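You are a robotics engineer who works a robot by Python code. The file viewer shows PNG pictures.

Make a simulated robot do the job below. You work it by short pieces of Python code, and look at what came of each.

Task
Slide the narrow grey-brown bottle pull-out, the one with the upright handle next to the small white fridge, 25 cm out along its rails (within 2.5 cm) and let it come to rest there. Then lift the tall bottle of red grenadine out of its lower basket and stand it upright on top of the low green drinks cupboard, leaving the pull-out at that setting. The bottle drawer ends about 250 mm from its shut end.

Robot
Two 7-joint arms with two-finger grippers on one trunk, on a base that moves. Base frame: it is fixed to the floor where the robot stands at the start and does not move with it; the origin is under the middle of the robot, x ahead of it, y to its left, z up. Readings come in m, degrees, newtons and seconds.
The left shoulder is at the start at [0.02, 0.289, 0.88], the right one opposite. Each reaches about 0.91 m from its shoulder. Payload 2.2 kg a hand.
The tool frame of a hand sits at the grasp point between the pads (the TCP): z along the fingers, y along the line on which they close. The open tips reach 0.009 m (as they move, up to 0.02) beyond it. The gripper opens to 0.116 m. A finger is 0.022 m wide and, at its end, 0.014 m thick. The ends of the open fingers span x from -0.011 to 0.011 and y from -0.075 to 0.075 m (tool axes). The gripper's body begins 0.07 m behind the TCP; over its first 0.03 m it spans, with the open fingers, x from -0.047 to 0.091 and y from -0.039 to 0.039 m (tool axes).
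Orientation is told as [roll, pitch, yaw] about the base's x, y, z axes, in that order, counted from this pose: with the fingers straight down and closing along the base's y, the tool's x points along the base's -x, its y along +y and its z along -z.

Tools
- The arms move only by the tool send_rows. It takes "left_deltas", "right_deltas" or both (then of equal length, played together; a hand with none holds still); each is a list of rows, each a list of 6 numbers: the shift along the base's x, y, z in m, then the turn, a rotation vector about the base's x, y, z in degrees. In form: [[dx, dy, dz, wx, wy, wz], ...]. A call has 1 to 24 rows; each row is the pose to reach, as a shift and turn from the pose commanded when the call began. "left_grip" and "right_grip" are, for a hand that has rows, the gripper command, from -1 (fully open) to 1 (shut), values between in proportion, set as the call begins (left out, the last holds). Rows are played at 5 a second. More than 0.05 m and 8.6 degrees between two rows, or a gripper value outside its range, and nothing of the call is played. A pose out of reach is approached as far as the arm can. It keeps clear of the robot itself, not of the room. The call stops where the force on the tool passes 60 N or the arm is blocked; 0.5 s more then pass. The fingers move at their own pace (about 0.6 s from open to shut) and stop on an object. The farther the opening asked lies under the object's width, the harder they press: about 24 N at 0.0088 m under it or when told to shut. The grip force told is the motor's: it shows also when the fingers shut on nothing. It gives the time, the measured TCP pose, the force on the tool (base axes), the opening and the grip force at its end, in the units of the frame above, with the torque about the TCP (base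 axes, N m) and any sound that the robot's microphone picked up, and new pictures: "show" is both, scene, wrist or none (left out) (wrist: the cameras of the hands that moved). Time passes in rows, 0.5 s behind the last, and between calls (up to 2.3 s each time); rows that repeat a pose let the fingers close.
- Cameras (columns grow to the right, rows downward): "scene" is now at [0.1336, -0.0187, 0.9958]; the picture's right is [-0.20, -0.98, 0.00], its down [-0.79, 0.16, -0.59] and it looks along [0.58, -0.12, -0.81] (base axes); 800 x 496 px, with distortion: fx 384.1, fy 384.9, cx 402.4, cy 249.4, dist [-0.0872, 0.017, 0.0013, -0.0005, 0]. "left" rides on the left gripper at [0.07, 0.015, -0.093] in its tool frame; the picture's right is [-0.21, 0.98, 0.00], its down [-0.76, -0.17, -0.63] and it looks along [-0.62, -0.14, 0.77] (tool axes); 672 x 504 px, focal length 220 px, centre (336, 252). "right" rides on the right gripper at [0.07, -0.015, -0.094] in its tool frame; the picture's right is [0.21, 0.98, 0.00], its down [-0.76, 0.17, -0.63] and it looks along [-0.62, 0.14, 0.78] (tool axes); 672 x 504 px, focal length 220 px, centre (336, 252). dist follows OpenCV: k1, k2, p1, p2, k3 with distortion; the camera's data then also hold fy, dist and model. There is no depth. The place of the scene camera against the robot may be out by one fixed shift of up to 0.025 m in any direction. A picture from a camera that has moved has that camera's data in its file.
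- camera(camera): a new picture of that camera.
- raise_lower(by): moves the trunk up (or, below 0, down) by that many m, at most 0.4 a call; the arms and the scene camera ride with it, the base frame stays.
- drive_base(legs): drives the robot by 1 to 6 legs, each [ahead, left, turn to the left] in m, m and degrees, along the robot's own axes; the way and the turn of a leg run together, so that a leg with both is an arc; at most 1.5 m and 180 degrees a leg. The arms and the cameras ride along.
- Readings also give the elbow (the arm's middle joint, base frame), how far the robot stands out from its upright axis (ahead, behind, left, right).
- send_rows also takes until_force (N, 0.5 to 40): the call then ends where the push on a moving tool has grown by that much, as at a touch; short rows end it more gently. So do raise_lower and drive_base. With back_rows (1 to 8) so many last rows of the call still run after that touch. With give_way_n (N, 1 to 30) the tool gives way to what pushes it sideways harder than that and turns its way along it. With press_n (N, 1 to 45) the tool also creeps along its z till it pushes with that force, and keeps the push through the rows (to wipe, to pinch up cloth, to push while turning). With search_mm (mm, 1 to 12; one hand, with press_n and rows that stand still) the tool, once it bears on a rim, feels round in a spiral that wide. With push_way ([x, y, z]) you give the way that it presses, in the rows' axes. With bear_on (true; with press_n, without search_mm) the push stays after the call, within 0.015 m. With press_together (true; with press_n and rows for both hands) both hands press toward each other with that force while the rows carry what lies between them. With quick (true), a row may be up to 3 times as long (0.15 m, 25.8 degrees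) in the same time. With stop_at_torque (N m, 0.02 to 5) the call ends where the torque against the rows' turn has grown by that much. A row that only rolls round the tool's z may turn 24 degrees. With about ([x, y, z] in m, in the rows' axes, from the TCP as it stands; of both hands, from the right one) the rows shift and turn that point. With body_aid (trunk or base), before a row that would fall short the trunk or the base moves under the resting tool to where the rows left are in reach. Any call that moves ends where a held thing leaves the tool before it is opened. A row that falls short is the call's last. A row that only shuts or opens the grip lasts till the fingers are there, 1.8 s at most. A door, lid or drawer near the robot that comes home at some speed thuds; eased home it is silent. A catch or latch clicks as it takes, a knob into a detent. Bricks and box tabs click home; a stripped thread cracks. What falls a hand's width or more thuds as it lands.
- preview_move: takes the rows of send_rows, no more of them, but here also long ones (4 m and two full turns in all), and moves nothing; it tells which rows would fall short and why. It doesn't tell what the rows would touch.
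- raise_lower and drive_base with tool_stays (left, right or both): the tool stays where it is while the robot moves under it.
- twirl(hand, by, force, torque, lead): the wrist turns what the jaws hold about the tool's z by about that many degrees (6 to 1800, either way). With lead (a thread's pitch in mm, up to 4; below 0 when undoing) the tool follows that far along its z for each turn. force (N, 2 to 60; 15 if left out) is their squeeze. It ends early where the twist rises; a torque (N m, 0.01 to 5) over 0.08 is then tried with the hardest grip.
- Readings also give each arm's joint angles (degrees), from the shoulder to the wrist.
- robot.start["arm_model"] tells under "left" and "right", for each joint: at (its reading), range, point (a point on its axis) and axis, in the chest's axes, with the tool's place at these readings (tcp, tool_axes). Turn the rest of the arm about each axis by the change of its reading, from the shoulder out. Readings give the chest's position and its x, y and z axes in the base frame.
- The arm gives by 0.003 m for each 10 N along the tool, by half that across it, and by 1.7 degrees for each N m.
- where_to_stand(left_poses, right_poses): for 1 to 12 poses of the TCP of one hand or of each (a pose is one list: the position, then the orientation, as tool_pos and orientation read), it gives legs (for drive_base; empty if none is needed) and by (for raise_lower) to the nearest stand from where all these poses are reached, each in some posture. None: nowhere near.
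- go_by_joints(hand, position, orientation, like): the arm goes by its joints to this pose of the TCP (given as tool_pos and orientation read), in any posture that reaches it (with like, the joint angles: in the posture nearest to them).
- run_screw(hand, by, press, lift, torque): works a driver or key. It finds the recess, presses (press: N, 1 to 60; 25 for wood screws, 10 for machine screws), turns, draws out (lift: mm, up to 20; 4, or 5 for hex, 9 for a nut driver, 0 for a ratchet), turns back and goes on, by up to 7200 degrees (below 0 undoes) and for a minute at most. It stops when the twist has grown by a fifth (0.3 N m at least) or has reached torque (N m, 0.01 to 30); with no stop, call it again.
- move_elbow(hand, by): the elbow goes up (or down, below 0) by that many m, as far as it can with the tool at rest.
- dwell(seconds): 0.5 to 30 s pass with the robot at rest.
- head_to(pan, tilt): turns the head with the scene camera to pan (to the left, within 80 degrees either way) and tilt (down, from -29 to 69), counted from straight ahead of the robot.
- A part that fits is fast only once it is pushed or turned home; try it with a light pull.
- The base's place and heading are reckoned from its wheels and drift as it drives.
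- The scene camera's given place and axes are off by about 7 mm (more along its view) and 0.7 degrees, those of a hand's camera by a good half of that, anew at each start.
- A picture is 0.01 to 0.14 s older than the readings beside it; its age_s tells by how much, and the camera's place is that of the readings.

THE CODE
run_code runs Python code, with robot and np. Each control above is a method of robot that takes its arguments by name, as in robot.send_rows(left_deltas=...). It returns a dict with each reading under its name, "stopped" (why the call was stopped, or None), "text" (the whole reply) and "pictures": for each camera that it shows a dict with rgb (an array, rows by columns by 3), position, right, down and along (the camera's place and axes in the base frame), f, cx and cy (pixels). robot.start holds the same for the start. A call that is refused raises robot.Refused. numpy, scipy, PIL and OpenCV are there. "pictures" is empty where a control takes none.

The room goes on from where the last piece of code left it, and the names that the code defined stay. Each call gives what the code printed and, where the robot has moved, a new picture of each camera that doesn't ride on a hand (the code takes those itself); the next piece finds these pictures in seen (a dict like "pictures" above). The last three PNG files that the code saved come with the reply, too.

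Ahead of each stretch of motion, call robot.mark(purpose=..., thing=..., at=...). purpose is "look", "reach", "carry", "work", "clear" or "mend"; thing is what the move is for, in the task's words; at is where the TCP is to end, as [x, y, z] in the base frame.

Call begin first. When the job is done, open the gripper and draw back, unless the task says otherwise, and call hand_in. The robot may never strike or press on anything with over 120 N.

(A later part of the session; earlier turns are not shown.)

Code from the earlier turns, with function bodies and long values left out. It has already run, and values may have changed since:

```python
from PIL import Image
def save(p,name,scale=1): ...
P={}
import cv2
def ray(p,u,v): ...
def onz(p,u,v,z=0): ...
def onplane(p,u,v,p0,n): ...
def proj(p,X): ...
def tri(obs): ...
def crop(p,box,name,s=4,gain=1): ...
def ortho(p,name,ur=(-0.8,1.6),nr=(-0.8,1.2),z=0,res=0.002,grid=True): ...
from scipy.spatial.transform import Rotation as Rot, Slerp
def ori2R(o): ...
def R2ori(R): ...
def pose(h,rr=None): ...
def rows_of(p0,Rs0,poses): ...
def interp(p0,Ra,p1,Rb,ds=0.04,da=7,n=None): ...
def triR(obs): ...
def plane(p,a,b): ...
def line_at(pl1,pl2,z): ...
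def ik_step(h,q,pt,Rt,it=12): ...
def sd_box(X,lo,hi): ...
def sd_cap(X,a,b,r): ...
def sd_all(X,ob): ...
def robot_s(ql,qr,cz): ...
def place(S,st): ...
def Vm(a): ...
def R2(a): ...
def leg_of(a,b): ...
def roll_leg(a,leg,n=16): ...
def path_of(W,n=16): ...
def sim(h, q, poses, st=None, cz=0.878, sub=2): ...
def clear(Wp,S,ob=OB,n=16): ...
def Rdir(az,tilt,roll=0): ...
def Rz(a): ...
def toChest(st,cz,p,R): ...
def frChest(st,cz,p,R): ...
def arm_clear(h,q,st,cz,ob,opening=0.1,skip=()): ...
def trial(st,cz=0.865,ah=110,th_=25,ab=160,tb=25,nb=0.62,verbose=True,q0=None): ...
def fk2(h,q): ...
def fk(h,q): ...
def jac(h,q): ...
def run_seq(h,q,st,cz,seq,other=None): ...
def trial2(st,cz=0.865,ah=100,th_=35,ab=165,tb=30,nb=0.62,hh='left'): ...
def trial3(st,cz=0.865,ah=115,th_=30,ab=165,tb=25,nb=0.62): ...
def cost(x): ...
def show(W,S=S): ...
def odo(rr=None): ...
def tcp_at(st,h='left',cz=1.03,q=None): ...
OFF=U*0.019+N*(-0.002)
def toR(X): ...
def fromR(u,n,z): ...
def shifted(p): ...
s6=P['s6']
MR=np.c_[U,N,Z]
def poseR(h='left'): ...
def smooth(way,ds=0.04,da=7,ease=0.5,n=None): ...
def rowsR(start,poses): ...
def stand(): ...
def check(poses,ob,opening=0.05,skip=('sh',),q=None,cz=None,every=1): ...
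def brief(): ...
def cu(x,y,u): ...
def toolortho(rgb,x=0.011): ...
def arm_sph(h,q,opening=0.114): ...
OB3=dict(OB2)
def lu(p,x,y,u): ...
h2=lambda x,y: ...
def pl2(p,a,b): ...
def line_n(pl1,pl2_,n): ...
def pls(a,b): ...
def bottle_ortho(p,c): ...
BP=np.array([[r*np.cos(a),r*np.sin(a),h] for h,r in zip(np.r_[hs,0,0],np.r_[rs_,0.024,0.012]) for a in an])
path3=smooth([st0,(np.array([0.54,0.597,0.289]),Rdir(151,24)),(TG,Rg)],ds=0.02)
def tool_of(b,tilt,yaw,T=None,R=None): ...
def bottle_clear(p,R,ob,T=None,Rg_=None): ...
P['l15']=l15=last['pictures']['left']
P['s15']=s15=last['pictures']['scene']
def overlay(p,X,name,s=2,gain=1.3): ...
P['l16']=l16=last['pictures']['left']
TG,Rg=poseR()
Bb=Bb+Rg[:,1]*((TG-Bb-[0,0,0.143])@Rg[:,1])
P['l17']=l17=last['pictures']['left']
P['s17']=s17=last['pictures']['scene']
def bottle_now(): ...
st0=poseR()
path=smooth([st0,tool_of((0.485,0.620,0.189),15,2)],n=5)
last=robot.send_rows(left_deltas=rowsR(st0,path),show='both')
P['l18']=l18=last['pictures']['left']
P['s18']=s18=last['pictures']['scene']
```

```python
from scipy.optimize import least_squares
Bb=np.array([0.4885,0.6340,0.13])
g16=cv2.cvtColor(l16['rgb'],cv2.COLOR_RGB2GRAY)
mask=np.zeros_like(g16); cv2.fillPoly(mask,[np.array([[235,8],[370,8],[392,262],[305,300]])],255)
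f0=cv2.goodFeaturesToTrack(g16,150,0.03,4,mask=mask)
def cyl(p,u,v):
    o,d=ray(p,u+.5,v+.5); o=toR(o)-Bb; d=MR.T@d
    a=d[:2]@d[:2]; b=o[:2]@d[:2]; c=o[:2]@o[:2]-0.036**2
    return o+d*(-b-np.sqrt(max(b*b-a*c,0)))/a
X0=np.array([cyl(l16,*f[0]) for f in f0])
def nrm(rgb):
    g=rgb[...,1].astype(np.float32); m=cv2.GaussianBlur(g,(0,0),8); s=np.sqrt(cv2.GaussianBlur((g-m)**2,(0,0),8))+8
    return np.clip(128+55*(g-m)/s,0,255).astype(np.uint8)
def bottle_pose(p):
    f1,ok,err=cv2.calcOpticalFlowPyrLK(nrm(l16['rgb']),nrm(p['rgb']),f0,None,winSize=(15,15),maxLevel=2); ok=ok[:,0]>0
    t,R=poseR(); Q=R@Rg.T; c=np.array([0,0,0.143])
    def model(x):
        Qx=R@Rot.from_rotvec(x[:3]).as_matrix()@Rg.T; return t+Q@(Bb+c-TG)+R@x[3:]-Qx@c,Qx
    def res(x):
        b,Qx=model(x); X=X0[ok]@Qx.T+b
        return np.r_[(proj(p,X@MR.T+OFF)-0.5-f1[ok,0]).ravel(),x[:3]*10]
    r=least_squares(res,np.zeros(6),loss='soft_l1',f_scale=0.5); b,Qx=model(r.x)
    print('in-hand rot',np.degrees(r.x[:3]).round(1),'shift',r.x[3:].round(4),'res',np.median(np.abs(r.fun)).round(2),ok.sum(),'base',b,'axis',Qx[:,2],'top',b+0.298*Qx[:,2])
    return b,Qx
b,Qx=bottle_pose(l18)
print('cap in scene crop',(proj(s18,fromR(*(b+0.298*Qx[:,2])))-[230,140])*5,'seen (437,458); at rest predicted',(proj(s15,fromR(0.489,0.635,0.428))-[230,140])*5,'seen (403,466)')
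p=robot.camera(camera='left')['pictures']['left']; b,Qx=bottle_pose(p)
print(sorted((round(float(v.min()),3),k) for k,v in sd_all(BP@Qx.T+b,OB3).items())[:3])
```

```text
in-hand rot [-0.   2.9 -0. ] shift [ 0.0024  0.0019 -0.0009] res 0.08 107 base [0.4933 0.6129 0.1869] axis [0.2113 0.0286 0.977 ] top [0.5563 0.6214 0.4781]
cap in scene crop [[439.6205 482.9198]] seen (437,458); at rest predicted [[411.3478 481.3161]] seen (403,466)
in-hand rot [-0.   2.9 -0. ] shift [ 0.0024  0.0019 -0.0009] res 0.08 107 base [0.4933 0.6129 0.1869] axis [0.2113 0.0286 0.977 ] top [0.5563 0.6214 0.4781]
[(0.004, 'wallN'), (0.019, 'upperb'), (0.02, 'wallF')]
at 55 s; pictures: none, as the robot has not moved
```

```python
t_,R_=poseR(); b_t=R_.T@(b-t_); Q_t=R_.T@Qx
def tool_for(base,axh,az):
    ax=np.r_[axh,np.sqrt(1-np.dot(axh,axh))]
    def res(x):
        R=Rot.from_rotvec(x).as_matrix()@Rdir(az,15)
        return np.r_[R@Q_t[:,2]-ax,np.sin(np.arctan2(R[1,2],R[0,2])-np.radians(az))]
    R=Rot.from_rotvec(least_squares(res,np.zeros(3)).x).as_matrix()@Rdir(az,15)
    return np.array(base)-R@b_t,R
def bclear(p,R,ob=None):
    X=(BP@Q_t.T+b_t)@R.T+p
    return sorted((round(float(v.min()),3),k) for k,v in sd_all(X,ob or OB3).items())[:3]
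st0=poseR()
w1=tool_for((0.487,0.590,0.198),(0.297,0.15),151)
path=smooth([st0,w1],n=4)
q=check(path,OB3,0.07)
for p,R in path: print(bclear(p,R))
ex=smooth([w1,tool_for((0.497,0.586,0.238),(0.297,0.15),152),tool_for((0.545,0.58,0.252),(0.25,0.12),153),tool_for((0.62,0.572,0.268),(0.08,0.04),153),tool_for((0.67,0.56,0.295),(0,0),148)],ds=0.02,da=4)
q=check(ex,OB3,0.07,q=q)
for p,R in ex: print(bclear(p,R))
print(robot.preview_move(left_deltas=rowsR(st0,path+ex))['text'])
assert min(bclear(p,R)[0][0] for p,R in path)>0.003
last=robot.send_rows(left_deltas=rowsR(st0,path),show='both'); brief(); print(path[-1][0])
P['l19']=l19=last['pictures']['left'];P['s19']=s19=last['pictures']['scene']
b,Qx=bottle_pose(l19); print(sorted((round(float(v.min()),3),k) for k,v in sd_all(BP@Qx.T+b,OB3).items())[:3])
overlay(l19,BP@Qx.T+b,'l.png'); crop(s19,(230,140,380,400),'c1.png',5,1.3)
```

```text
0 [0.517 0.621 0.33 ] [ 57.  35.  42.  57.   2.  74. -30.] e0.000 (0.014, 'fridge', 'link') [0.71 0.4  0.68] self 0.26
1 [0.519 0.619 0.331] [ 58.  35.  41.  58.   2.  74. -32.] e0.000 (0.016, 'fridge', 'finger') [0.71 0.4  0.68] self 0.26
2 [0.521 0.618 0.333] [ 59.  35.  39.  60.   1.  75. -34.] e0.000 (0.017, 'fridge', 'finger') [0.71 0.4  0.69] self 0.26
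3 [0.523 0.617 0.334] [ 59.  36.  38.  61.   1.  75. -36.] e0.000 (0.018, 'fridge', 'finger') [0.71 0.4  0.69] self 0.26
[(0.005, 'wallN'), (0.018, 'upperb'), (0.019, 'wallF')]
[(0.007, 'wallN'), (0.017, 'wallF'), (0.018, 'upperb')]
[(0.01, 'wallN'), (0.016, 'wallF'), (0.021, 'upperb')]
[(0.012, 'wallN'), (0.016, 'wallF'), (0.023, 'upperb')]
0 [0.523 0.616 0.346] [ 61.  37.  38.  64.   0.  77. -36.] e0.000 (0.018, 'fridge', 'finger') [0.7 0.4 0.7] self 0.27
1 [0.525 0.615 0.36 ] [ 64.  39.  38.  68.   0.  78. -37.] e0.000 (0.019, 'fridge', 'finger') [0.69 0.4  0.71] self 0.27
2 [0.531 0.613 0.373] [ 66.  40.  38.  72.   0.  81. -38.] e0.000 (0.018, 'fridge', 'finger') [0.68 0.4  0.73] self 0.27
3 [0.545 0.61  0.383] [ 67.  41.  38.  77.   1.  84. -39.] e0.000 (0.016, 'fridge', 'finger') [0.68 0.4  0.73] self 0.27
4 [0.564 0.605 0.389] [ 68.  41.  38.  81.   1.  87. -38.] e0.000 (0.018, 'fridge', 'finger') [0.68 0.4  0.74] self 0.26
5 [0.584 0.599 0.394] [ 69.  42.  39.  86.   2.  90. -37.] e0.000 (0.024, 'fridge', 'finger') [0.67 0.4  0.74] self 0.25
6 [0.602 0.592 0.4  ] [ 70.  44.  41.  91.   2.  91. -35.] e0.000 (0.031, 'fridge', 'finger') [0.67 0.39 0.75] self 0.25
7 [0.618 0.585 0.408] [ 71.  45.  42.  96.   2.  92. -34.] e0.000 (0.037, 'fridge', 'finger') [0.66 0.39 0.76] self 0.25
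8 [0.632 0.579 0.416] [ 72.  47.  42. 101.   2.  93. -33.] e0.000 (0.044, 'fridge', 'finger') [0.65 0.38 0.77] self 0.25
9 [0.645 0.573 0.425] [ 73.  48.  41. 105.   0.  94. -32.] e0.000 (0.05, 'fridge', 'finger') [0.65 0.38 0.77] self 0.25
10 [0.655 0.568 0.432] [ 74.  49.  41. 108.  -1.  95. -32.] e0.000 (0.054, 'fridge', 'finger') [0.65 0.37 0.78] self 0.24
11 [0.663 0.565 0.438] [ 75.  50.  41. 110.  -2.  96. -32.] e0.000 (0.058, 'fridge', 'finger') [0.64 0.37 0.78] self 0.24
[(0.014, 'wallN'), (0.018, 'upperb'), (0.022, 'wallF')]
[(0.017, 'upperb'), (0.017, 'wallN'), (0.026, 'fridge')]
[(0.02, 'upperb'), (0.024, 'wallN'), (0.028, 'fridge')]
[(0.029, 'upperb'), (0.031, 'fridge'), (0.031, 'wallN')]
[(0.035, 'fridge'), (0.039, 'wallN'), (0.043, 'upperb')]
[(0.042, 'fridge'), (0.049, 'wallN'), (0.051, 'door')]
[(0.049, 'fridge'), (0.052, 'door'), (0.057, 'magnet')]
[(0.056, 'fridge'), (0.059, 'door'), (0.064, 'magnet')]
[(0.063, 'fridge'), (0.068, 'door'), (0.072, 'magnet')]
[(0.069, 'fridge'), (0.076, 'door'), (0.08, 'magnet')]
[(0.074, 'fridge'), (0.085, 'door'), (0.086, 'magnet')]
[(0.078, 'fridge'), (0.091, 'door'), (0.091, 'magnet')]
every row is in reach
stop None TCP [0.5229 0.6177 0.3349] az 150.8 tilt 10.4 yz 0.293 F [-0.5  0.5 -8.4] M [ 0.11 -0.1  -0.01] open 0.07 23.8 q [60.7, 36.5, 37.6, 62.6, -0.1, 76.4, -35.1] elbow [0.703 0.405 0.695]
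[0.5225 0.6169 0.3344]
in-hand rot [-0.   3.6 -0.1] shift [ 0.0017  0.0029 -0.0005] res 0.09 106 base [0.4875 0.5903 0.1989] axis [0.2894 0.1509 0.9452] top [0.5737 0.6353 0.4806]
[(0.012, 'wallN'), (0.016, 'wallF'), (0.021, 'upperb')]
at 56 s; pictures: scene, l.png, c1.png
```

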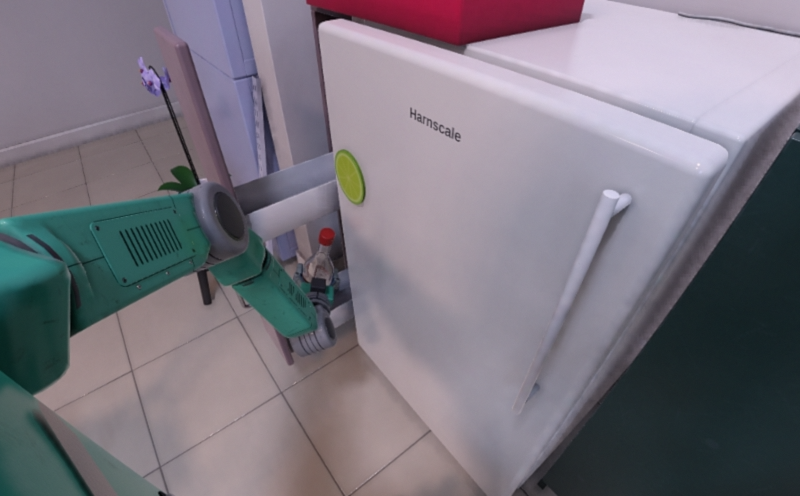

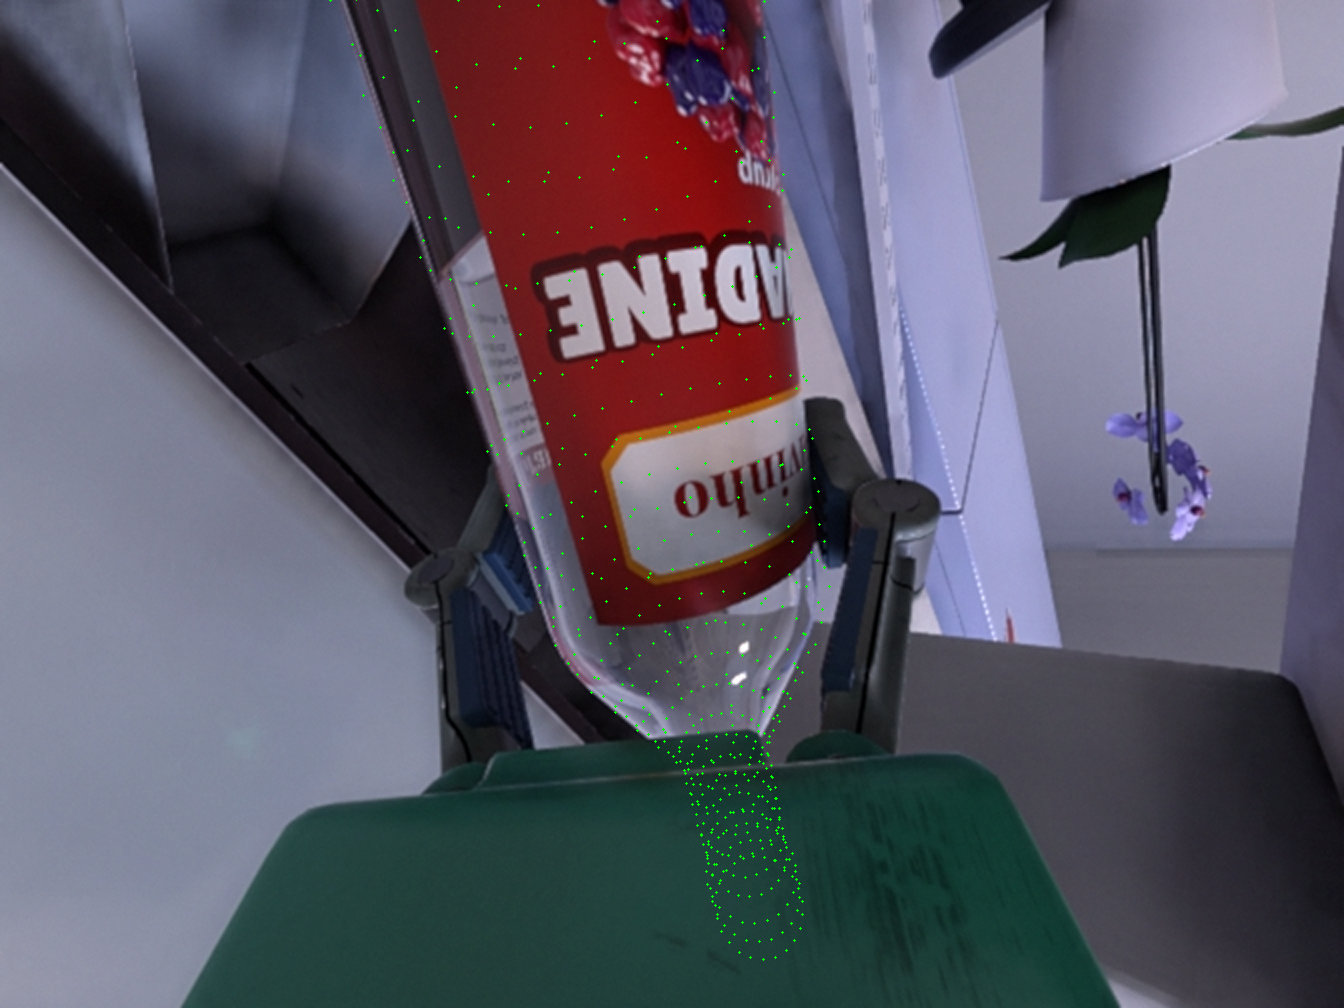

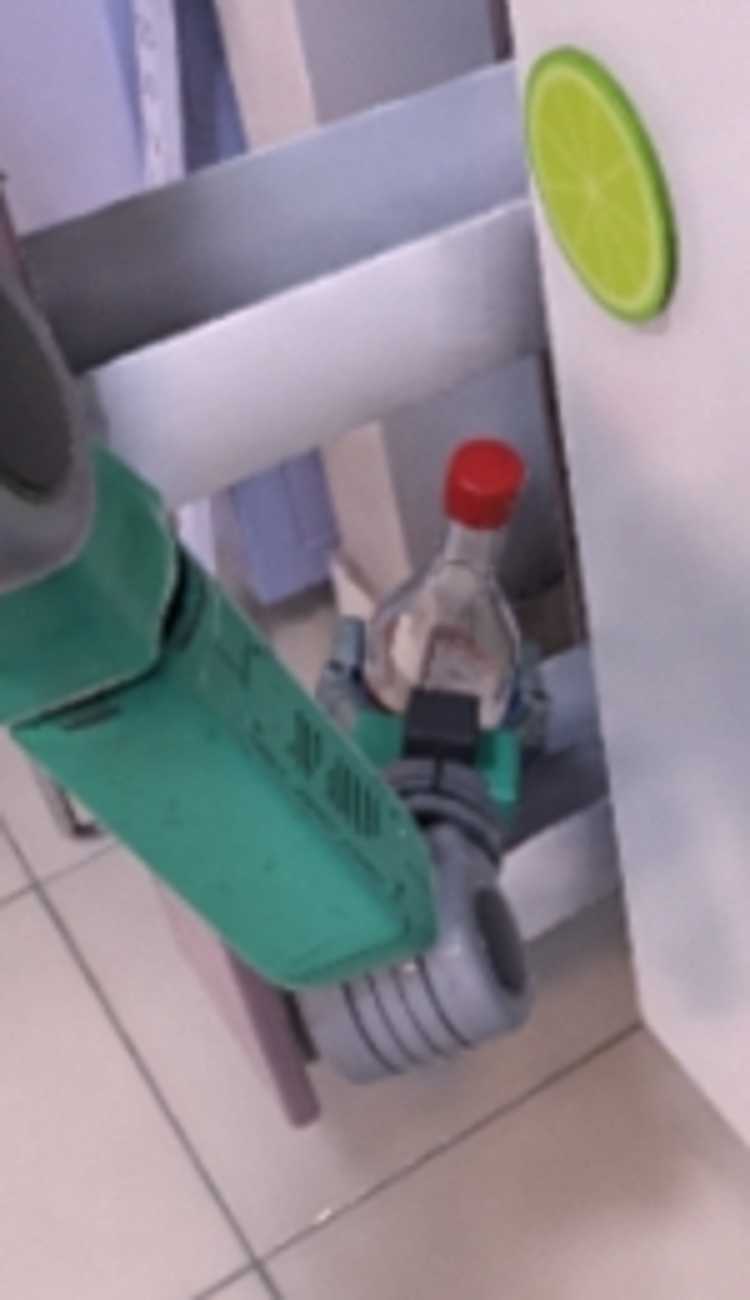

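```python
t_,R_=poseR(); b_t=R_.T@(b-t_); Q_t=R_.T@Qx
st0=poseR()
ex=smooth([st0,tool_for((0.498,0.585,0.240),(0.29,0.15),152),tool_for((0.545,0.579,0.255),(0.25,0.12),153),tool_for((0.62,0.571,0.270),(0.08,0.04),153),tool_for((0.67,0.56,0.295),(0,0),146)],ds=0.02,da=4)
print(min(bclear(p,R)[0] for p,R in ex)); q=check(ex,OB3,0.07,every=4)
last=robot.send_rows(left_deltas=rowsR(st0,ex),show='both'); brief(); print(ex[-1][0])
P['l20']=l20=last['pictures']['left'];P['s20']=s20=last['pictures']['scene']
b,Qx=bottle_pose(l20); print(sorted((round(float(v.min()),3),k) for k,v in sd_all(BP@Qx.T+b,OB3).items())[:3])
overlay(l20,BP@Qx.T+b,'l.png'); crop(s20,(230,140,400,400),'c1.png',5,1.3)
```

```text
(0.014, 'wallN')
0 [0.524 0.617 0.346] [ 61.  37.  38.  64.   0.  77. -36.] e0.000 (0.018, 'fridge', 'finger') [0.7 0.4 0.7] self 0.27
4 [0.563 0.605 0.39 ] [ 68.  41.  38.  81.   1.  88. -38.] e0.000 (0.019, 'fridge', 'finger') [0.68 0.4  0.74] self 0.26
8 [0.633 0.579 0.417] [ 72.  47.  41. 100.   1.  94. -32.] e0.000 (0.044, 'fridge', 'finger') [0.66 0.38 0.76] self 0.25
11 [0.664 0.566 0.438] [ 75.  50.  39. 110.  -4.  96. -32.] e0.000 (0.058, 'fridge', 'finger') [0.64 0.37 0.78] self 0.24
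stop None TCP [0.6623 0.565  0.4361] az 146.1 tilt 20.3 yz 0.012 F [-0.6 -0.1 -8.3] M [0.01 0.02 0.02] open 0.07 23.8 q [76.0, 50.1, 38.6, 110.9, -3.6, 96.2, -32.1] elbow [0.647 0.368 0.781]
[0.6639 0.5658 0.4379]
in-hand rot [-0.2  3.6 -0.2] shift [ 0.0012  0.0015 -0.0007] res 0.09 106 base [0.6689 0.5598 0.2937] axis [0.002  0.0033 1.    ] top [0.6695 0.5608 0.5917]
[(0.078, 'fridge'), (0.09, 'door'), (0.09, 'magnet')]
at 60 s; pictures: scene, l.png, c1.png
```

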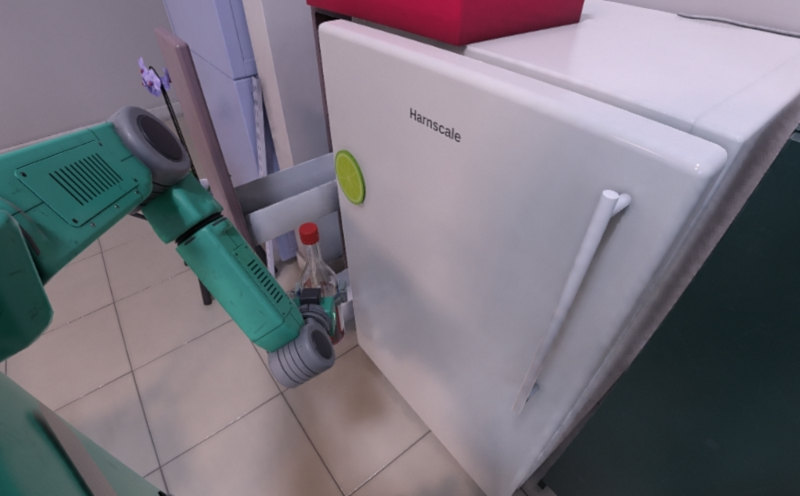

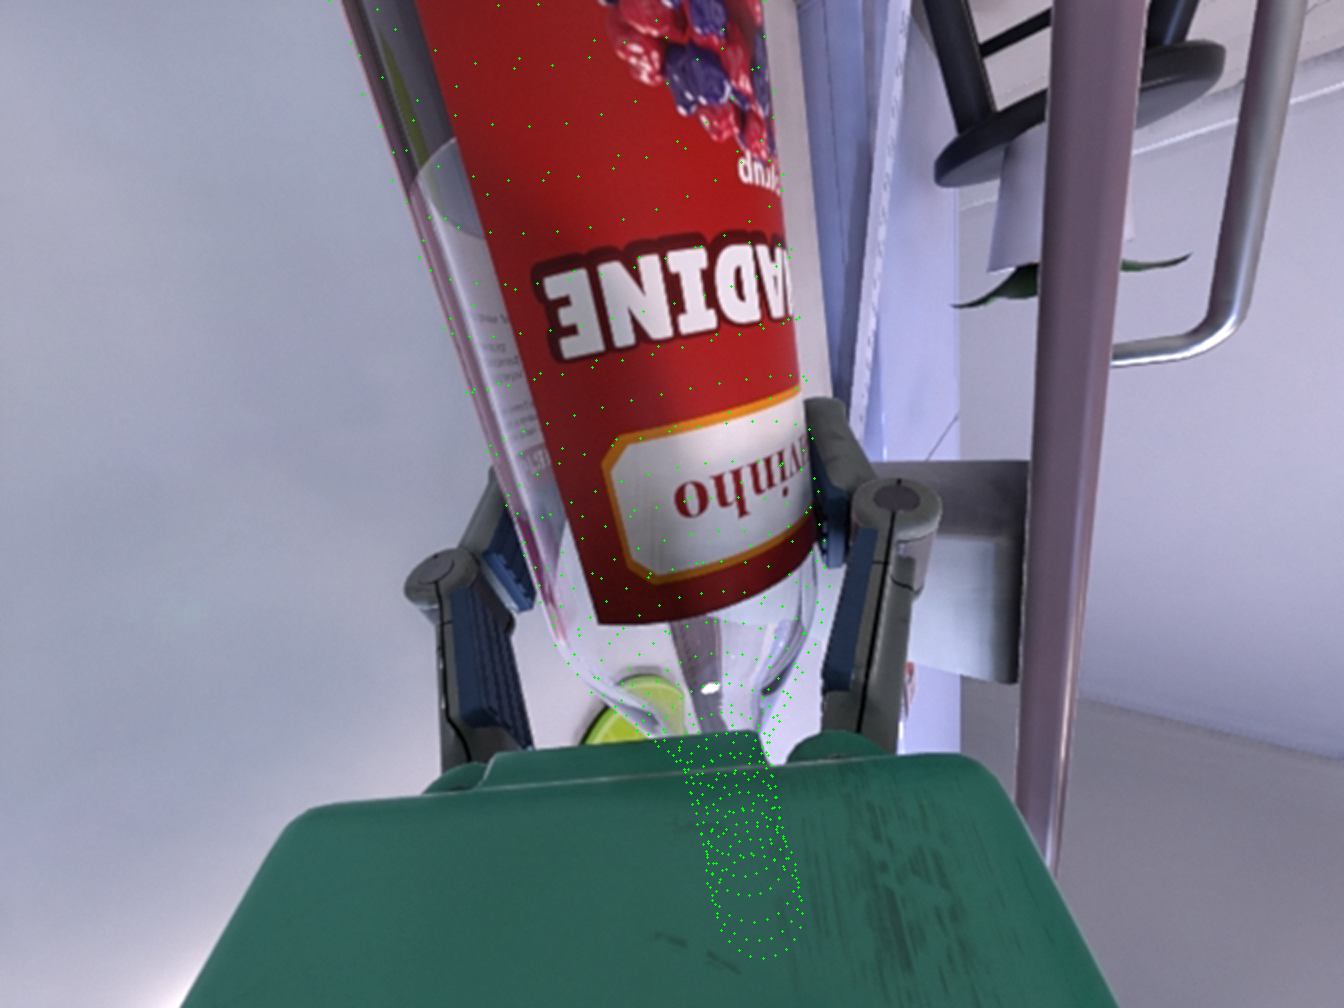

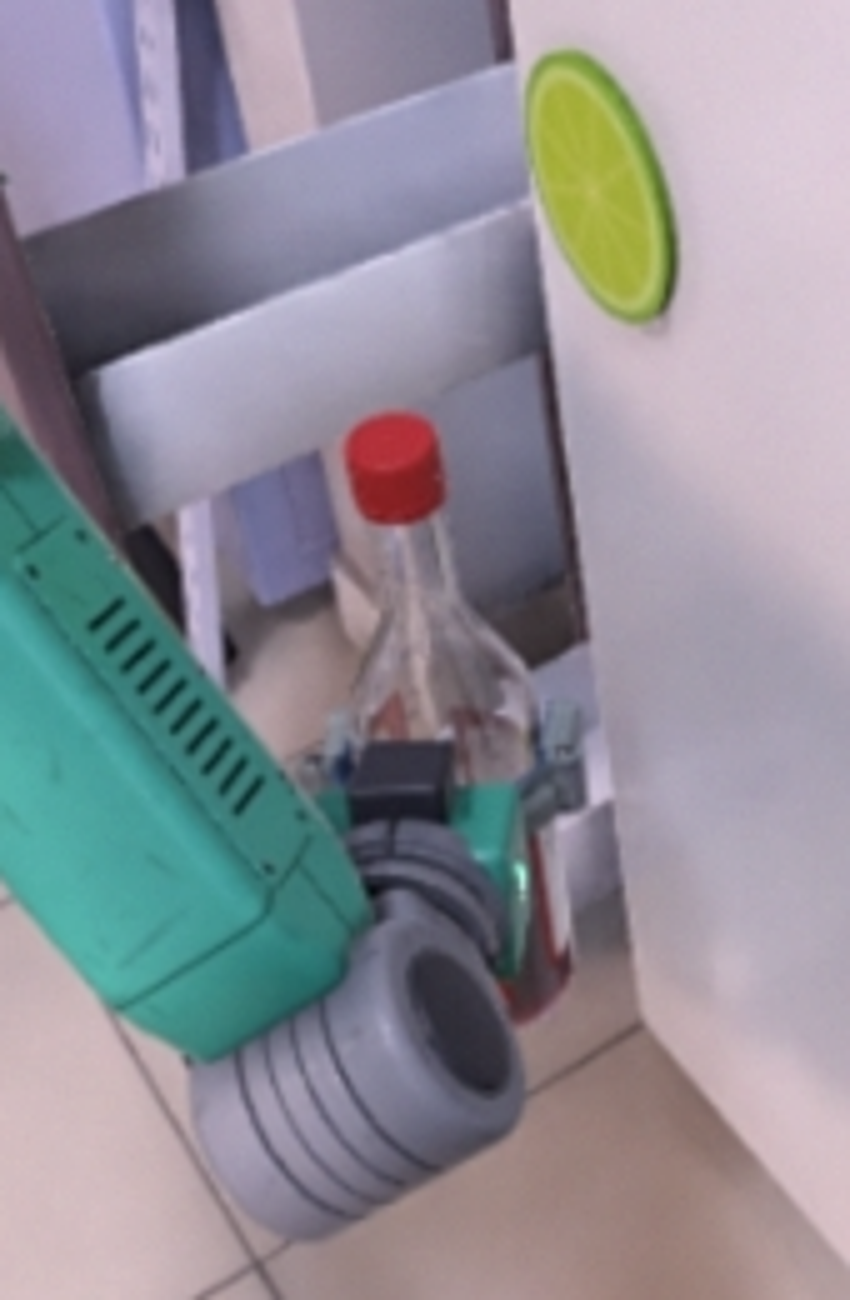

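```python
t_,R_=poseR(); b_t=R_.T@(b-t_); Q_t=R_.T@Qx
up=0.38; cz=last['chest position'][2]+up
st1=(t_+[0,0,up],R_)
for azf,tgt in ((55,(1.255,0.885)),):
    car=smooth([st1,tool_for((0.73,0.575,0.85),(0,0),128),tool_for((0.90,0.655,0.96),(0,0),98),tool_for((1.12,0.80,0.965),(0,0),68),tool_for((*tgt,0.925),(0,0),azf)],ds=0.04,da=7)
    print(len(car)); q=check(car,OB3,0.07,cz=cz)
    print([bclear(p,R)[0] for p,R in car])
    pf=tool_for((*tgt,0.885),(0,0),azf)
    q=check([pf,(pf[0]-0.05*pf[1][:,2],pf[1]),(pf[0]-0.12*pf[1][:,2],pf[1])],OB3,0.11,q=q,cz=cz)
```

```text
24
0 [0.667 0.566 0.836] [ 78.  51.  38. 114.  -5.  96. -34.] e0.000 (0.059, 'fridge', 'finger') [0.64 0.36 1.17] self 0.27
1 [0.672 0.566 0.86 ] [ 82.  54.  36. 118.  -6.  95. -36.] e0.000 (0.058, 'fridge', 'finger') [0.63 0.35 1.19] self 0.27
2 [0.679 0.568 0.888] [ 86.  56.  35. 123.  -8.  95. -40.] e0.000 (0.058, 'fridge', 'finger') [0.62 0.34 1.21] self 0.27
3 [0.688 0.57  0.917] [ 91.  59.  33. 128.  -9.  94. -44.] e0.000 (0.065, 'fridge', 'finger') [0.62 0.33 1.23] self 0.27
4 [0.7   0.573 0.948] [ 97.  62.  32. 133. -10.  93. -48.] e0.000 (0.08, 'fridge', 'finger') [0.61 0.31 1.24] self 0.27
5 [0.716 0.578 0.979] [102.  64.  31. 137. -10.  91. -53.] e0.000 (0.097, 'box', 'finger') [0.61 0.3  1.26] self 0.27
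6 [0.737 0.586 1.008] [107.  64.  31. 141.  -9.  89. -57.] e0.000 (0.094, 'box', 'finger') [0.61 0.29 1.27] self 0.27
7 [0.764 0.597 1.035] [110.  64.  33. 144.  -7.  87. -60.] e0.005 (0.094, 'box', 'finger') [0.61 0.29 1.28] self 0.27
8 [0.797 0.612 1.058] [113.  61.  35. 144.  -4.  85. -63.] e0.046 (0.089, 'box', 'finger') [0.61 0.31 1.3 ] self 0.26
9 [0.832 0.628 1.078] [115.  57.  38. 144.  -1.  82. -64.] e0.064 (0.095, 'box', 'finger') [0.62 0.33 1.31] self 0.25
10 [0.87  0.648 1.093] [116.  52.  41. 144.   2.  79. -65.] e0.054 (0.112, 'box', 'finger') [0.64 0.35 1.33] self 0.23
11 [0.909 0.669 1.105] [116.  47.  44. 144.   5.  75. -65.] e0.016 (0.118, 'box', 'finger') [0.65 0.38 1.34] self 0.21
12 [0.947 0.692 1.113] [116.  42.  47. 142.   6.  71. -65.] e0.000 (0.137, 'box', 'finger') [0.67 0.41 1.36] self 0.20
13 [0.984 0.715 1.118] [116.  37.  50. 138.   7.  66. -65.] e0.000 (0.162, 'box', 'finger') [0.69 0.43 1.36] self 0.19
14 [1.019 0.739 1.119] [115.  33.  52. 133.   8.  61. -65.] e0.000 (0.188, 'box', 'cam') [0.71 0.45 1.36] self 0.19
15 [1.054 0.762 1.118] [113.  28.  54. 128.   8.  56. -66.] e0.000 (0.182, 'fridge', 'cam') [0.73 0.47 1.36] self 0.19
16 [1.087 0.784 1.114] [112.  24.  56. 122.   7.  52. -66.] e0.000 (0.177, 'fridge', 'cam') [0.76 0.49 1.36] self 0.17
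17 [1.119 0.805 1.108] [110.  19.  57. 116.   7.  48. -66.] e0.000 (0.172, 'fridge', 'cam') [0.78 0.51 1.35] self 0.16
18 [1.148 0.824 1.101] [108.  15.  58. 111.   6.  44. -66.] e0.000 (0.165, 'fridge', 'cam') [0.8  0.53 1.34] self 0.14
19 [1.176 0.841 1.094] [106.  11.  58. 105.   5.  40. -67.] e0.000 (0.156, 'green', 'cam') [0.82 0.54 1.33] self 0.13
20 [1.201 0.857 1.086] [104.   8.  59.  99.   5.  36. -67.] e0.000 (0.145, 'green', 'cam') [0.84 0.55 1.32] self 0.11
21 [1.224 0.87  1.079] [102.   5.  59.  94.   4.  33. -67.] e0.000 (0.137, 'green', 'cam') [0.86 0.56 1.31] self 0.11
22 [1.244 0.882 1.073] [101.   2.  60.  89.   3.  30. -67.] e0.000 (0.131, 'green', 'cam') [0.88 0.57 1.3 ] self 0.10
23 [1.26  0.892 1.067] [ 99.  -1.  60.  85.   3.  27. -67.] e0.000 (0.126, 'green', 'cam') [0.89 0.57 1.29] self 0.10
[(0.071, 'magnet'), (0.077, 'fridge'), (0.076, 'fridge'), (0.074, 'fridge'), (0.071, 'fridge'), (0.066, 'fridge'), (0.059, 'fridge'), (0.049, 'fridge'), (0.049, 'fridge'), (0.058, 'fridge'), (0.057, 'box'), (0.068, 'box'), (0.091, 'box'), (0.095, 'fridge'), (0.097, 'fridge'), (0.095, 'fridge'), (0.088, 'green'), (0.081, 'green'), (0.074, 'green'), (0.067, 'green'), (0.059, 'green'), (0.052, 'green'), (0.045, 'green'), (0.04, 'green')]
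0 [1.26  0.892 1.027] [ 94.  -1.  60.  82.  -2.  27. -67.] e0.000 (0.086, 'green', 'cam') [0.9  0.57 1.26] self 0.10
1 [1.233 0.853 1.045] [ 97.   6.  60.  95.  -2.  33. -67.] e0.000 (0.103, 'green', 'cam') [0.86 0.56 1.28] self 0.10
2 [1.195 0.8   1.069] [102.  14.  59. 110.  -2.  38. -68.] e0.000 (0.132, 'fridge', 'cam') [0.81 0.54 1.31] self 0.10
at 60 s; pictures: none, as the robot has not moved
```

```python
tgt=(1.255,0.885); azf=57
def carry(st1): return smooth([st1,tool_for((0.715,0.575,0.86),(0,0),116),tool_for((0.865,0.66,0.955),(0,0),80),tool_for((1.10,0.815,0.955),(0,0),62),tool_for((*tgt,0.92),(0,0),azf)],ds=0.042,da=7.4)
up=0.40; car=carry((t_+[0,0,up],R_)); print(len(car)); q=check(car,OB3,0.07,cz=last['chest position'][2]+up,every=2); print(min(bclear(p,R)[0] for p,R in car))
robot.mark(purpose='carry',thing='the tall bottle of red grenadine, to the top of the low green drinks cupboard',at=fromR(*tool_for((*tgt,0.882),(0,0),azf)[0]).round(3).tolist())
last=robot.raise_lower(by=up); brief()
P['s21']=s21=robot.camera(camera='scene')['pictures']['scene']; save(s21,'s21.png',2)
last=robot.head_to(pan=-5,tilt=42); brief()
P['s22']=s22=last['pictures']['scene']; save(s22,'s22.png',2)
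b,Qx=bottle_pose(robot.camera(camera='left')['pictures']['left'])
```

```text
23
0 [0.666 0.566 0.858] [ 79.  52.  37. 114.  -7.  94. -34.] e0.000 (0.059, 'fridge', 'finger') [0.64 0.36 1.2 ] self 0.27
2 [0.676 0.568 0.913] [ 90.  59.  31. 124. -14.  89. -41.] e0.000 (0.066, 'fridge', 'finger') [0.62 0.32 1.24] self 0.27
4 [0.697 0.576 0.976] [105.  69.  23. 133. -21.  78. -53.] e0.000 (0.103, 'fridge', 'finger') [0.6  0.26 1.28] self 0.28
6 [0.738 0.596 1.034] [122.  77.  18. 139. -21.  61. -66.] e0.000 (0.103, 'box', 'finger') [0.6  0.21 1.29] self 0.28
8 [0.804 0.631 1.076] [128.  72.  20. 141. -17.  48. -69.] e0.000 (0.109, 'box', 'finger') [0.6  0.23 1.32] self 0.27
10 [0.881 0.677 1.101] [124.  58.  30. 137. -16.  42. -64.] e0.000 (0.103, 'box', 'finger') [0.62 0.31 1.36] self 0.25
12 [0.957 0.728 1.11 ] [119.  45.  39. 131. -14.  39. -59.] e0.000 (0.13, 'box', 'cam') [0.66 0.39 1.38] self 0.23
14 [1.03  0.778 1.108] [114.  32.  45. 122. -11.  38. -56.] e0.000 (0.148, 'box', 'cam') [0.72 0.46 1.38] self 0.20
16 [1.099 0.82  1.098] [110.  20.  49. 112.  -8.  37. -55.] e0.000 (0.161, 'fridge', 'cam') [0.77 0.51 1.37] self 0.18
18 [1.164 0.852 1.085] [107.  10.  52. 101.  -6.  35. -55.] e0.000 (0.148, 'fridge', 'cam') [0.83 0.54 1.35] self 0.15
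20 [1.218 0.875 1.072] [104.   2.  53.  92.  -4.  33. -55.] e0.000 (0.131, 'green', 'cam') [0.88 0.56 1.34] self 0.11
22 [1.26  0.892 1.062] [101.  -5.  53.  84.  -3.  30. -55.] e0.000 (0.121, 'green', 'cam') [0.92 0.57 1.32] self 0.09
(0.035, 'green')
stop None TCP [0.6626 0.566  0.8363] az 146.1 tilt 20.3 yz 0.012 F [ 0.4  0.  -8.5] M [ 0.02  0.02 -0.01] open 0.07 23.8 q [75.4, 50.3, 39.2, 111.0, -3.9, 96.5, -32.4] elbow [0.646 0.366 1.177]
stop None TCP [0.6623 0.5661 0.8367] az 146.1 tilt 20.3 yz 0.012 F [-0.5  0.4 -7.9] M [0.05 0.05 0.03] open 0.07 24.4 q [75.6, 50.4, 39.2, 111.1, -3.9, 96.5, -32.4] elbow [0.641 0.368 1.182]
in-hand rot [-0.2  3.6 -0.2] shift [ 0.0024  0.0018 -0.0005] res 0.09 106 base [0.6689 0.5605 0.6932] axis [0.0021 0.0035 1.    ] top [0.6695 0.5615 0.9912]
at 67 s; pictures: scene, s21.png, s22.png
```

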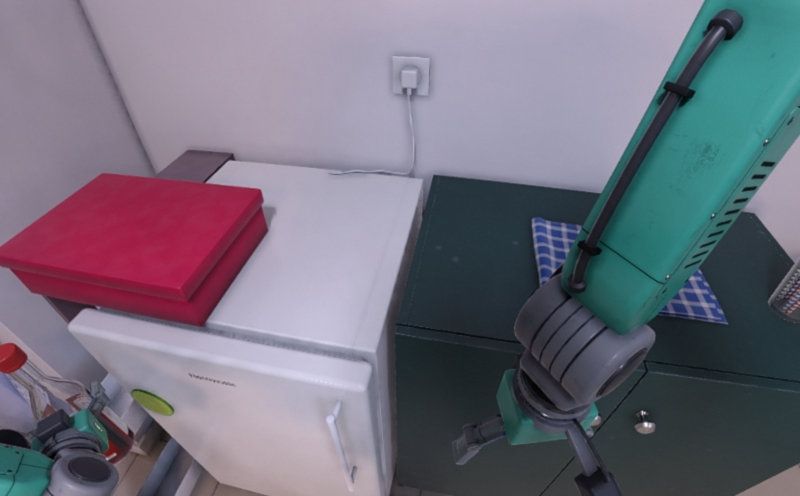

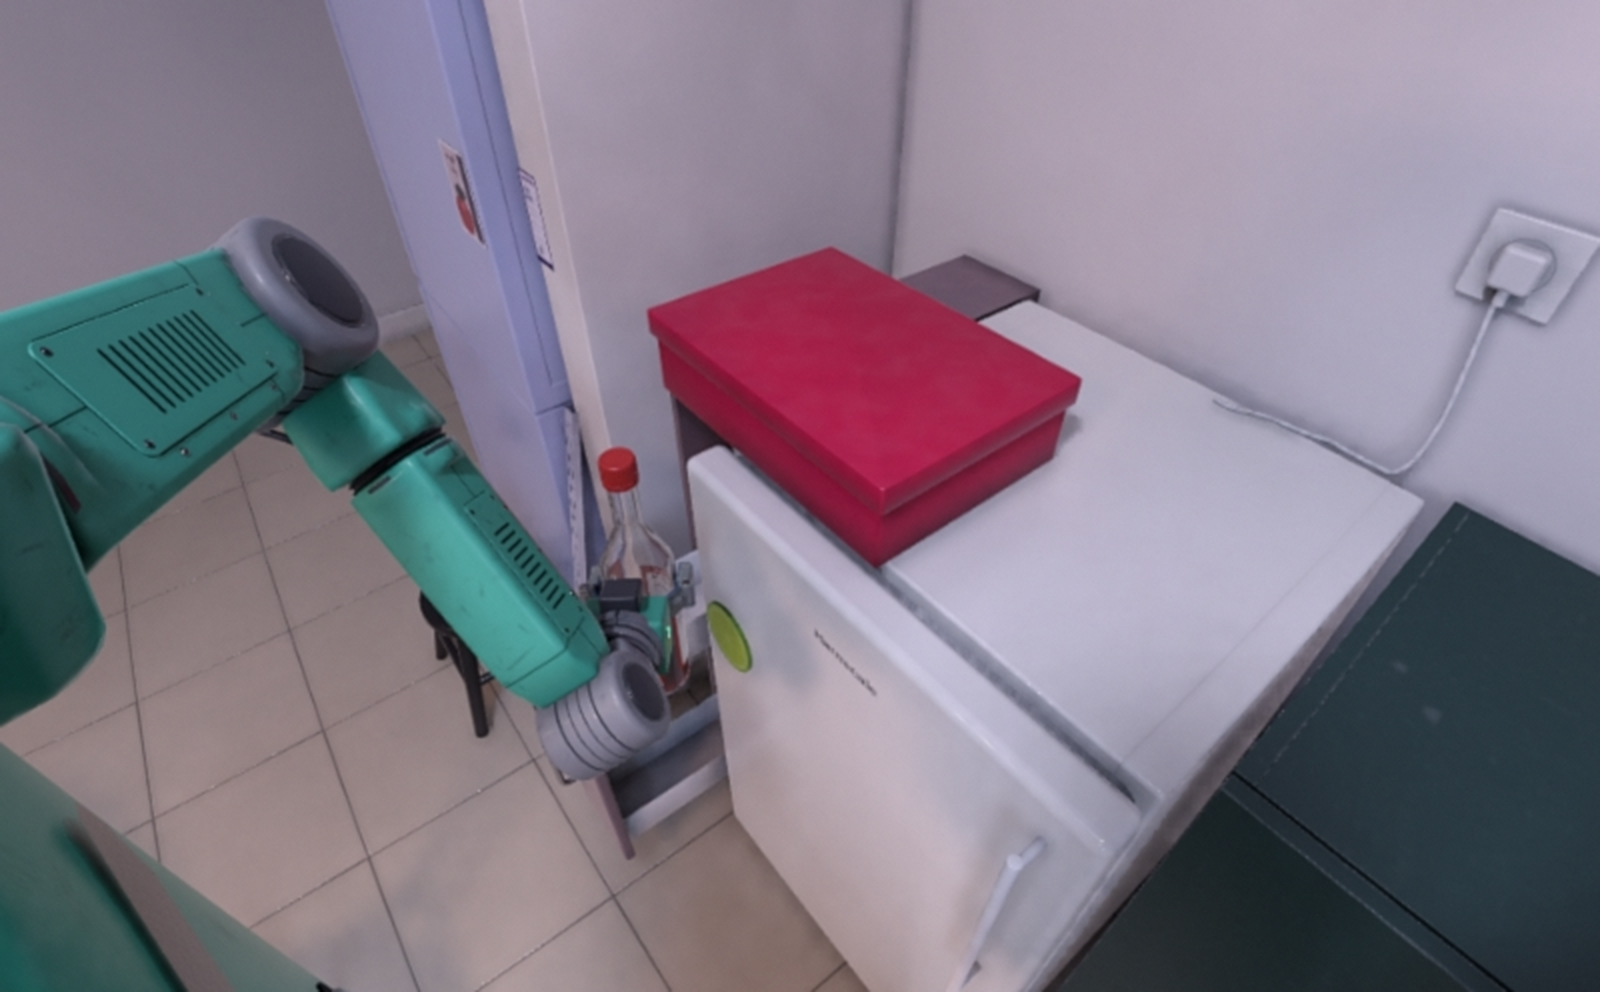

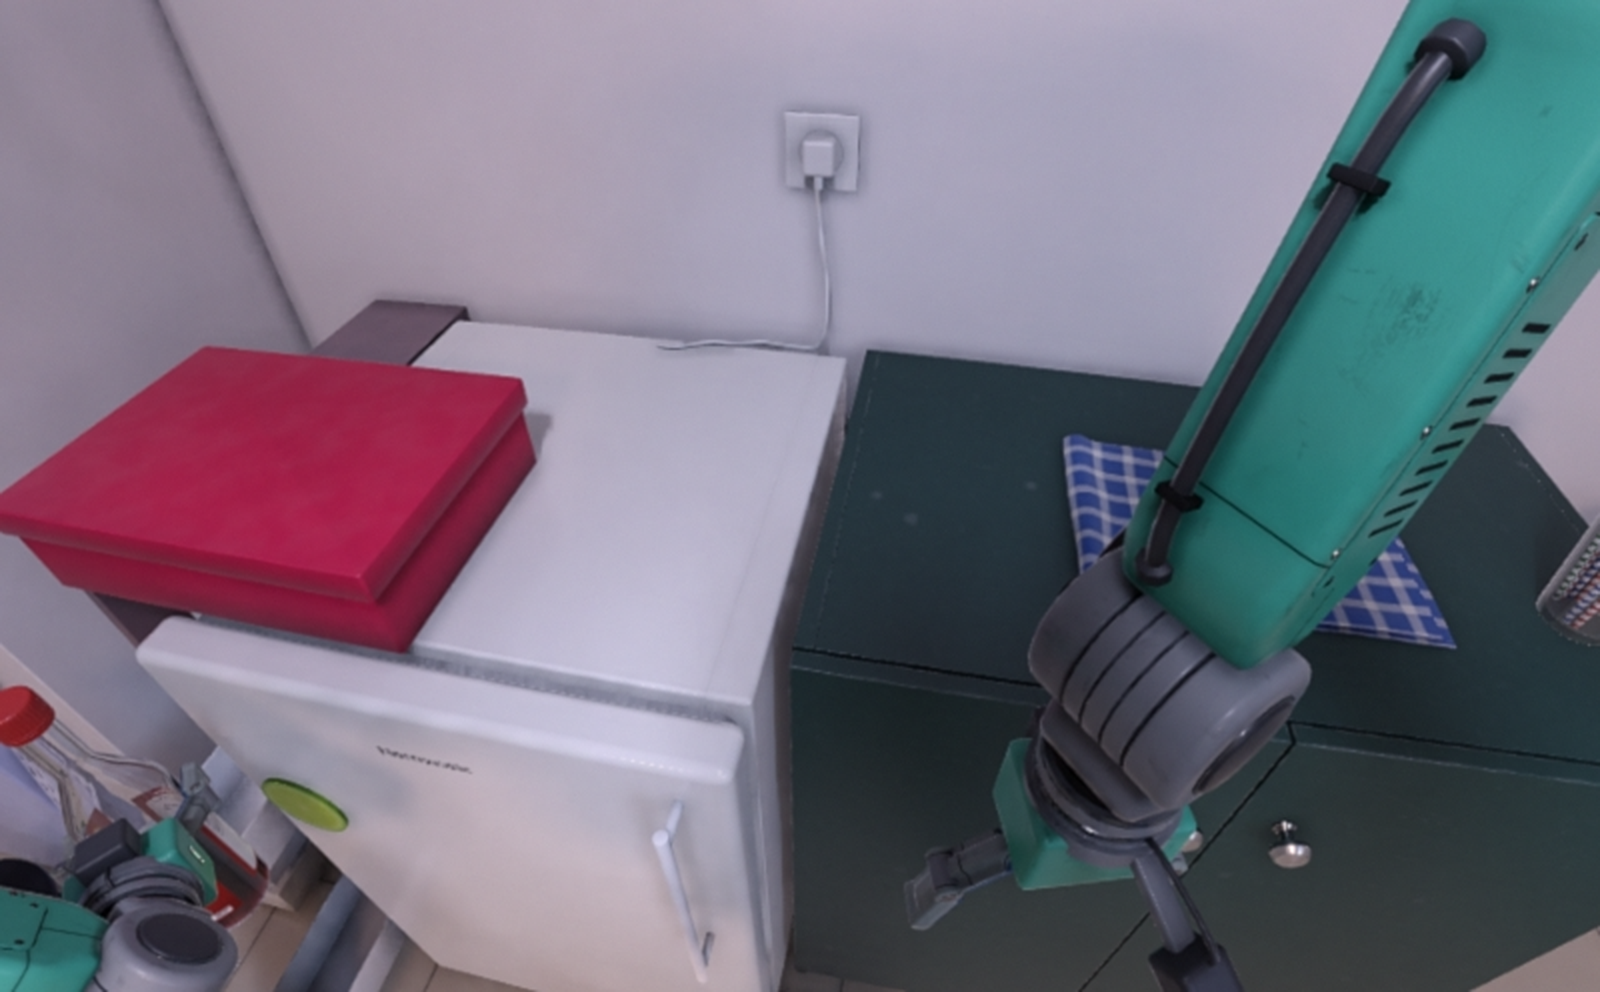

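```python
print('corner',triR([(s22,*h2(794,648)),(s6,*h2(860,133))]),'split',triR([(s22,*h2(1290,722)),(s6,*h2(1578,280))]),'spot',triR([(s22,*h2(911,519)),(s6,*h2(1033,17))]))
print([toR(onz(s22,*h2(*x),0.882)).round(3) for x in ((794,648),(867,351),(1064,437),(1081,568),(1456,647))])
tgt=(1.255,0.90)
st0=poseR(); car=carry(st0); print(len(car),min(bclear(p,R)[0] for p,R in car[:-3])); q=check(car,OB3,0.07,every=6)
rows=rowsR(st0,car); pv=robot.preview_move(left_deltas=rows)['text']; print(pv); assert pv=='every row is in reach'
robot.mark(purpose='carry',thing='the tall bottle of red grenadine, to the top of the low green drinks cupboard',at=fromR(*tool_for((*tgt,0.882),(0,0),azf)[0]).round(3).tolist())
last=robot.send_rows(left_deltas=rows,show='both'); brief(); print(car[-1][0])
P['l23']=l23=last['pictures']['left'];P['s23']=s23=last['pictures']['scene']
b,Qx=bottle_pose(l23); crop(l23,(0,0,672,504),'l.png',2,1.2); crop(s23,(330,100,630,400),'c1.png',4,1.3)
```

```text
corner (array([1.1303, 0.8038, 0.8797]), [0.0001, 0.0001]) split (array([1.5313, 0.8037, 0.8803]), [0.0006, 0.0006]) spot (array([1.2124, 0.9764, 0.8813]), [0.0005, 0.0005])
[array([1.131, 0.802, 0.882]), array([1.129, 1.275, 0.882]), array([1.369, 1.141, 0.882]), array([1.374, 0.941, 0.882]), array([1.703, 0.907, 0.882])]
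23 (0.039, 'box')
0 [0.666 0.567 0.858] [ 79.  53.  37. 114.  -7.  94. -35.] e0.000 (0.058, 'fridge', 'finger') [0.63 0.36 1.2 ] self 0.27
6 [0.74  0.596 1.035] [121.  78.  20. 139. -20.  60. -67.] e0.000 (0.103, 'box', 'finger') [0.6  0.2  1.28] self 0.28
12 [0.961 0.729 1.11 ] [118.  45.  40. 130. -13.  39. -61.] e0.000 (0.131, 'box', 'cam') [0.66 0.39 1.37] self 0.23
18 [1.167 0.858 1.084] [106.  10.  53. 100.  -5.  34. -56.] e0.000 (0.148, 'green', 'cam') [0.83 0.55 1.35] self 0.15
22 [1.26  0.907 1.062] [100.  -5.  54.  80.  -3.  27. -56.] e0.000 (0.121, 'green', 'cam') [0.92 0.57 1.31] self 0.10
every row is in reach
stop None TCP [1.261  0.9056 1.0611] az 56.8 tilt 20.2 yz 0.002 F [ 0.9  0.2 -9.6] M [-0.01 -0.02  0.01] open 0.07 24.2 q [101.1, -4.5, 54.0, 82.3, -2.9, 28.8, -55.4] elbow [0.924 0.575 1.319]
[1.2596 0.907  1.0624]
in-hand rot [-0.1  3.5 -0.1] shift [ 0.0019  0.001  -0.0012] res 0.1 106 base [1.2571 0.8978 0.9183] axis [-0.0046 -0.0002  1.    ] top [1.2557 0.8977 1.2163]
at 72 s; pictures: scene, l.png, c1.png
```

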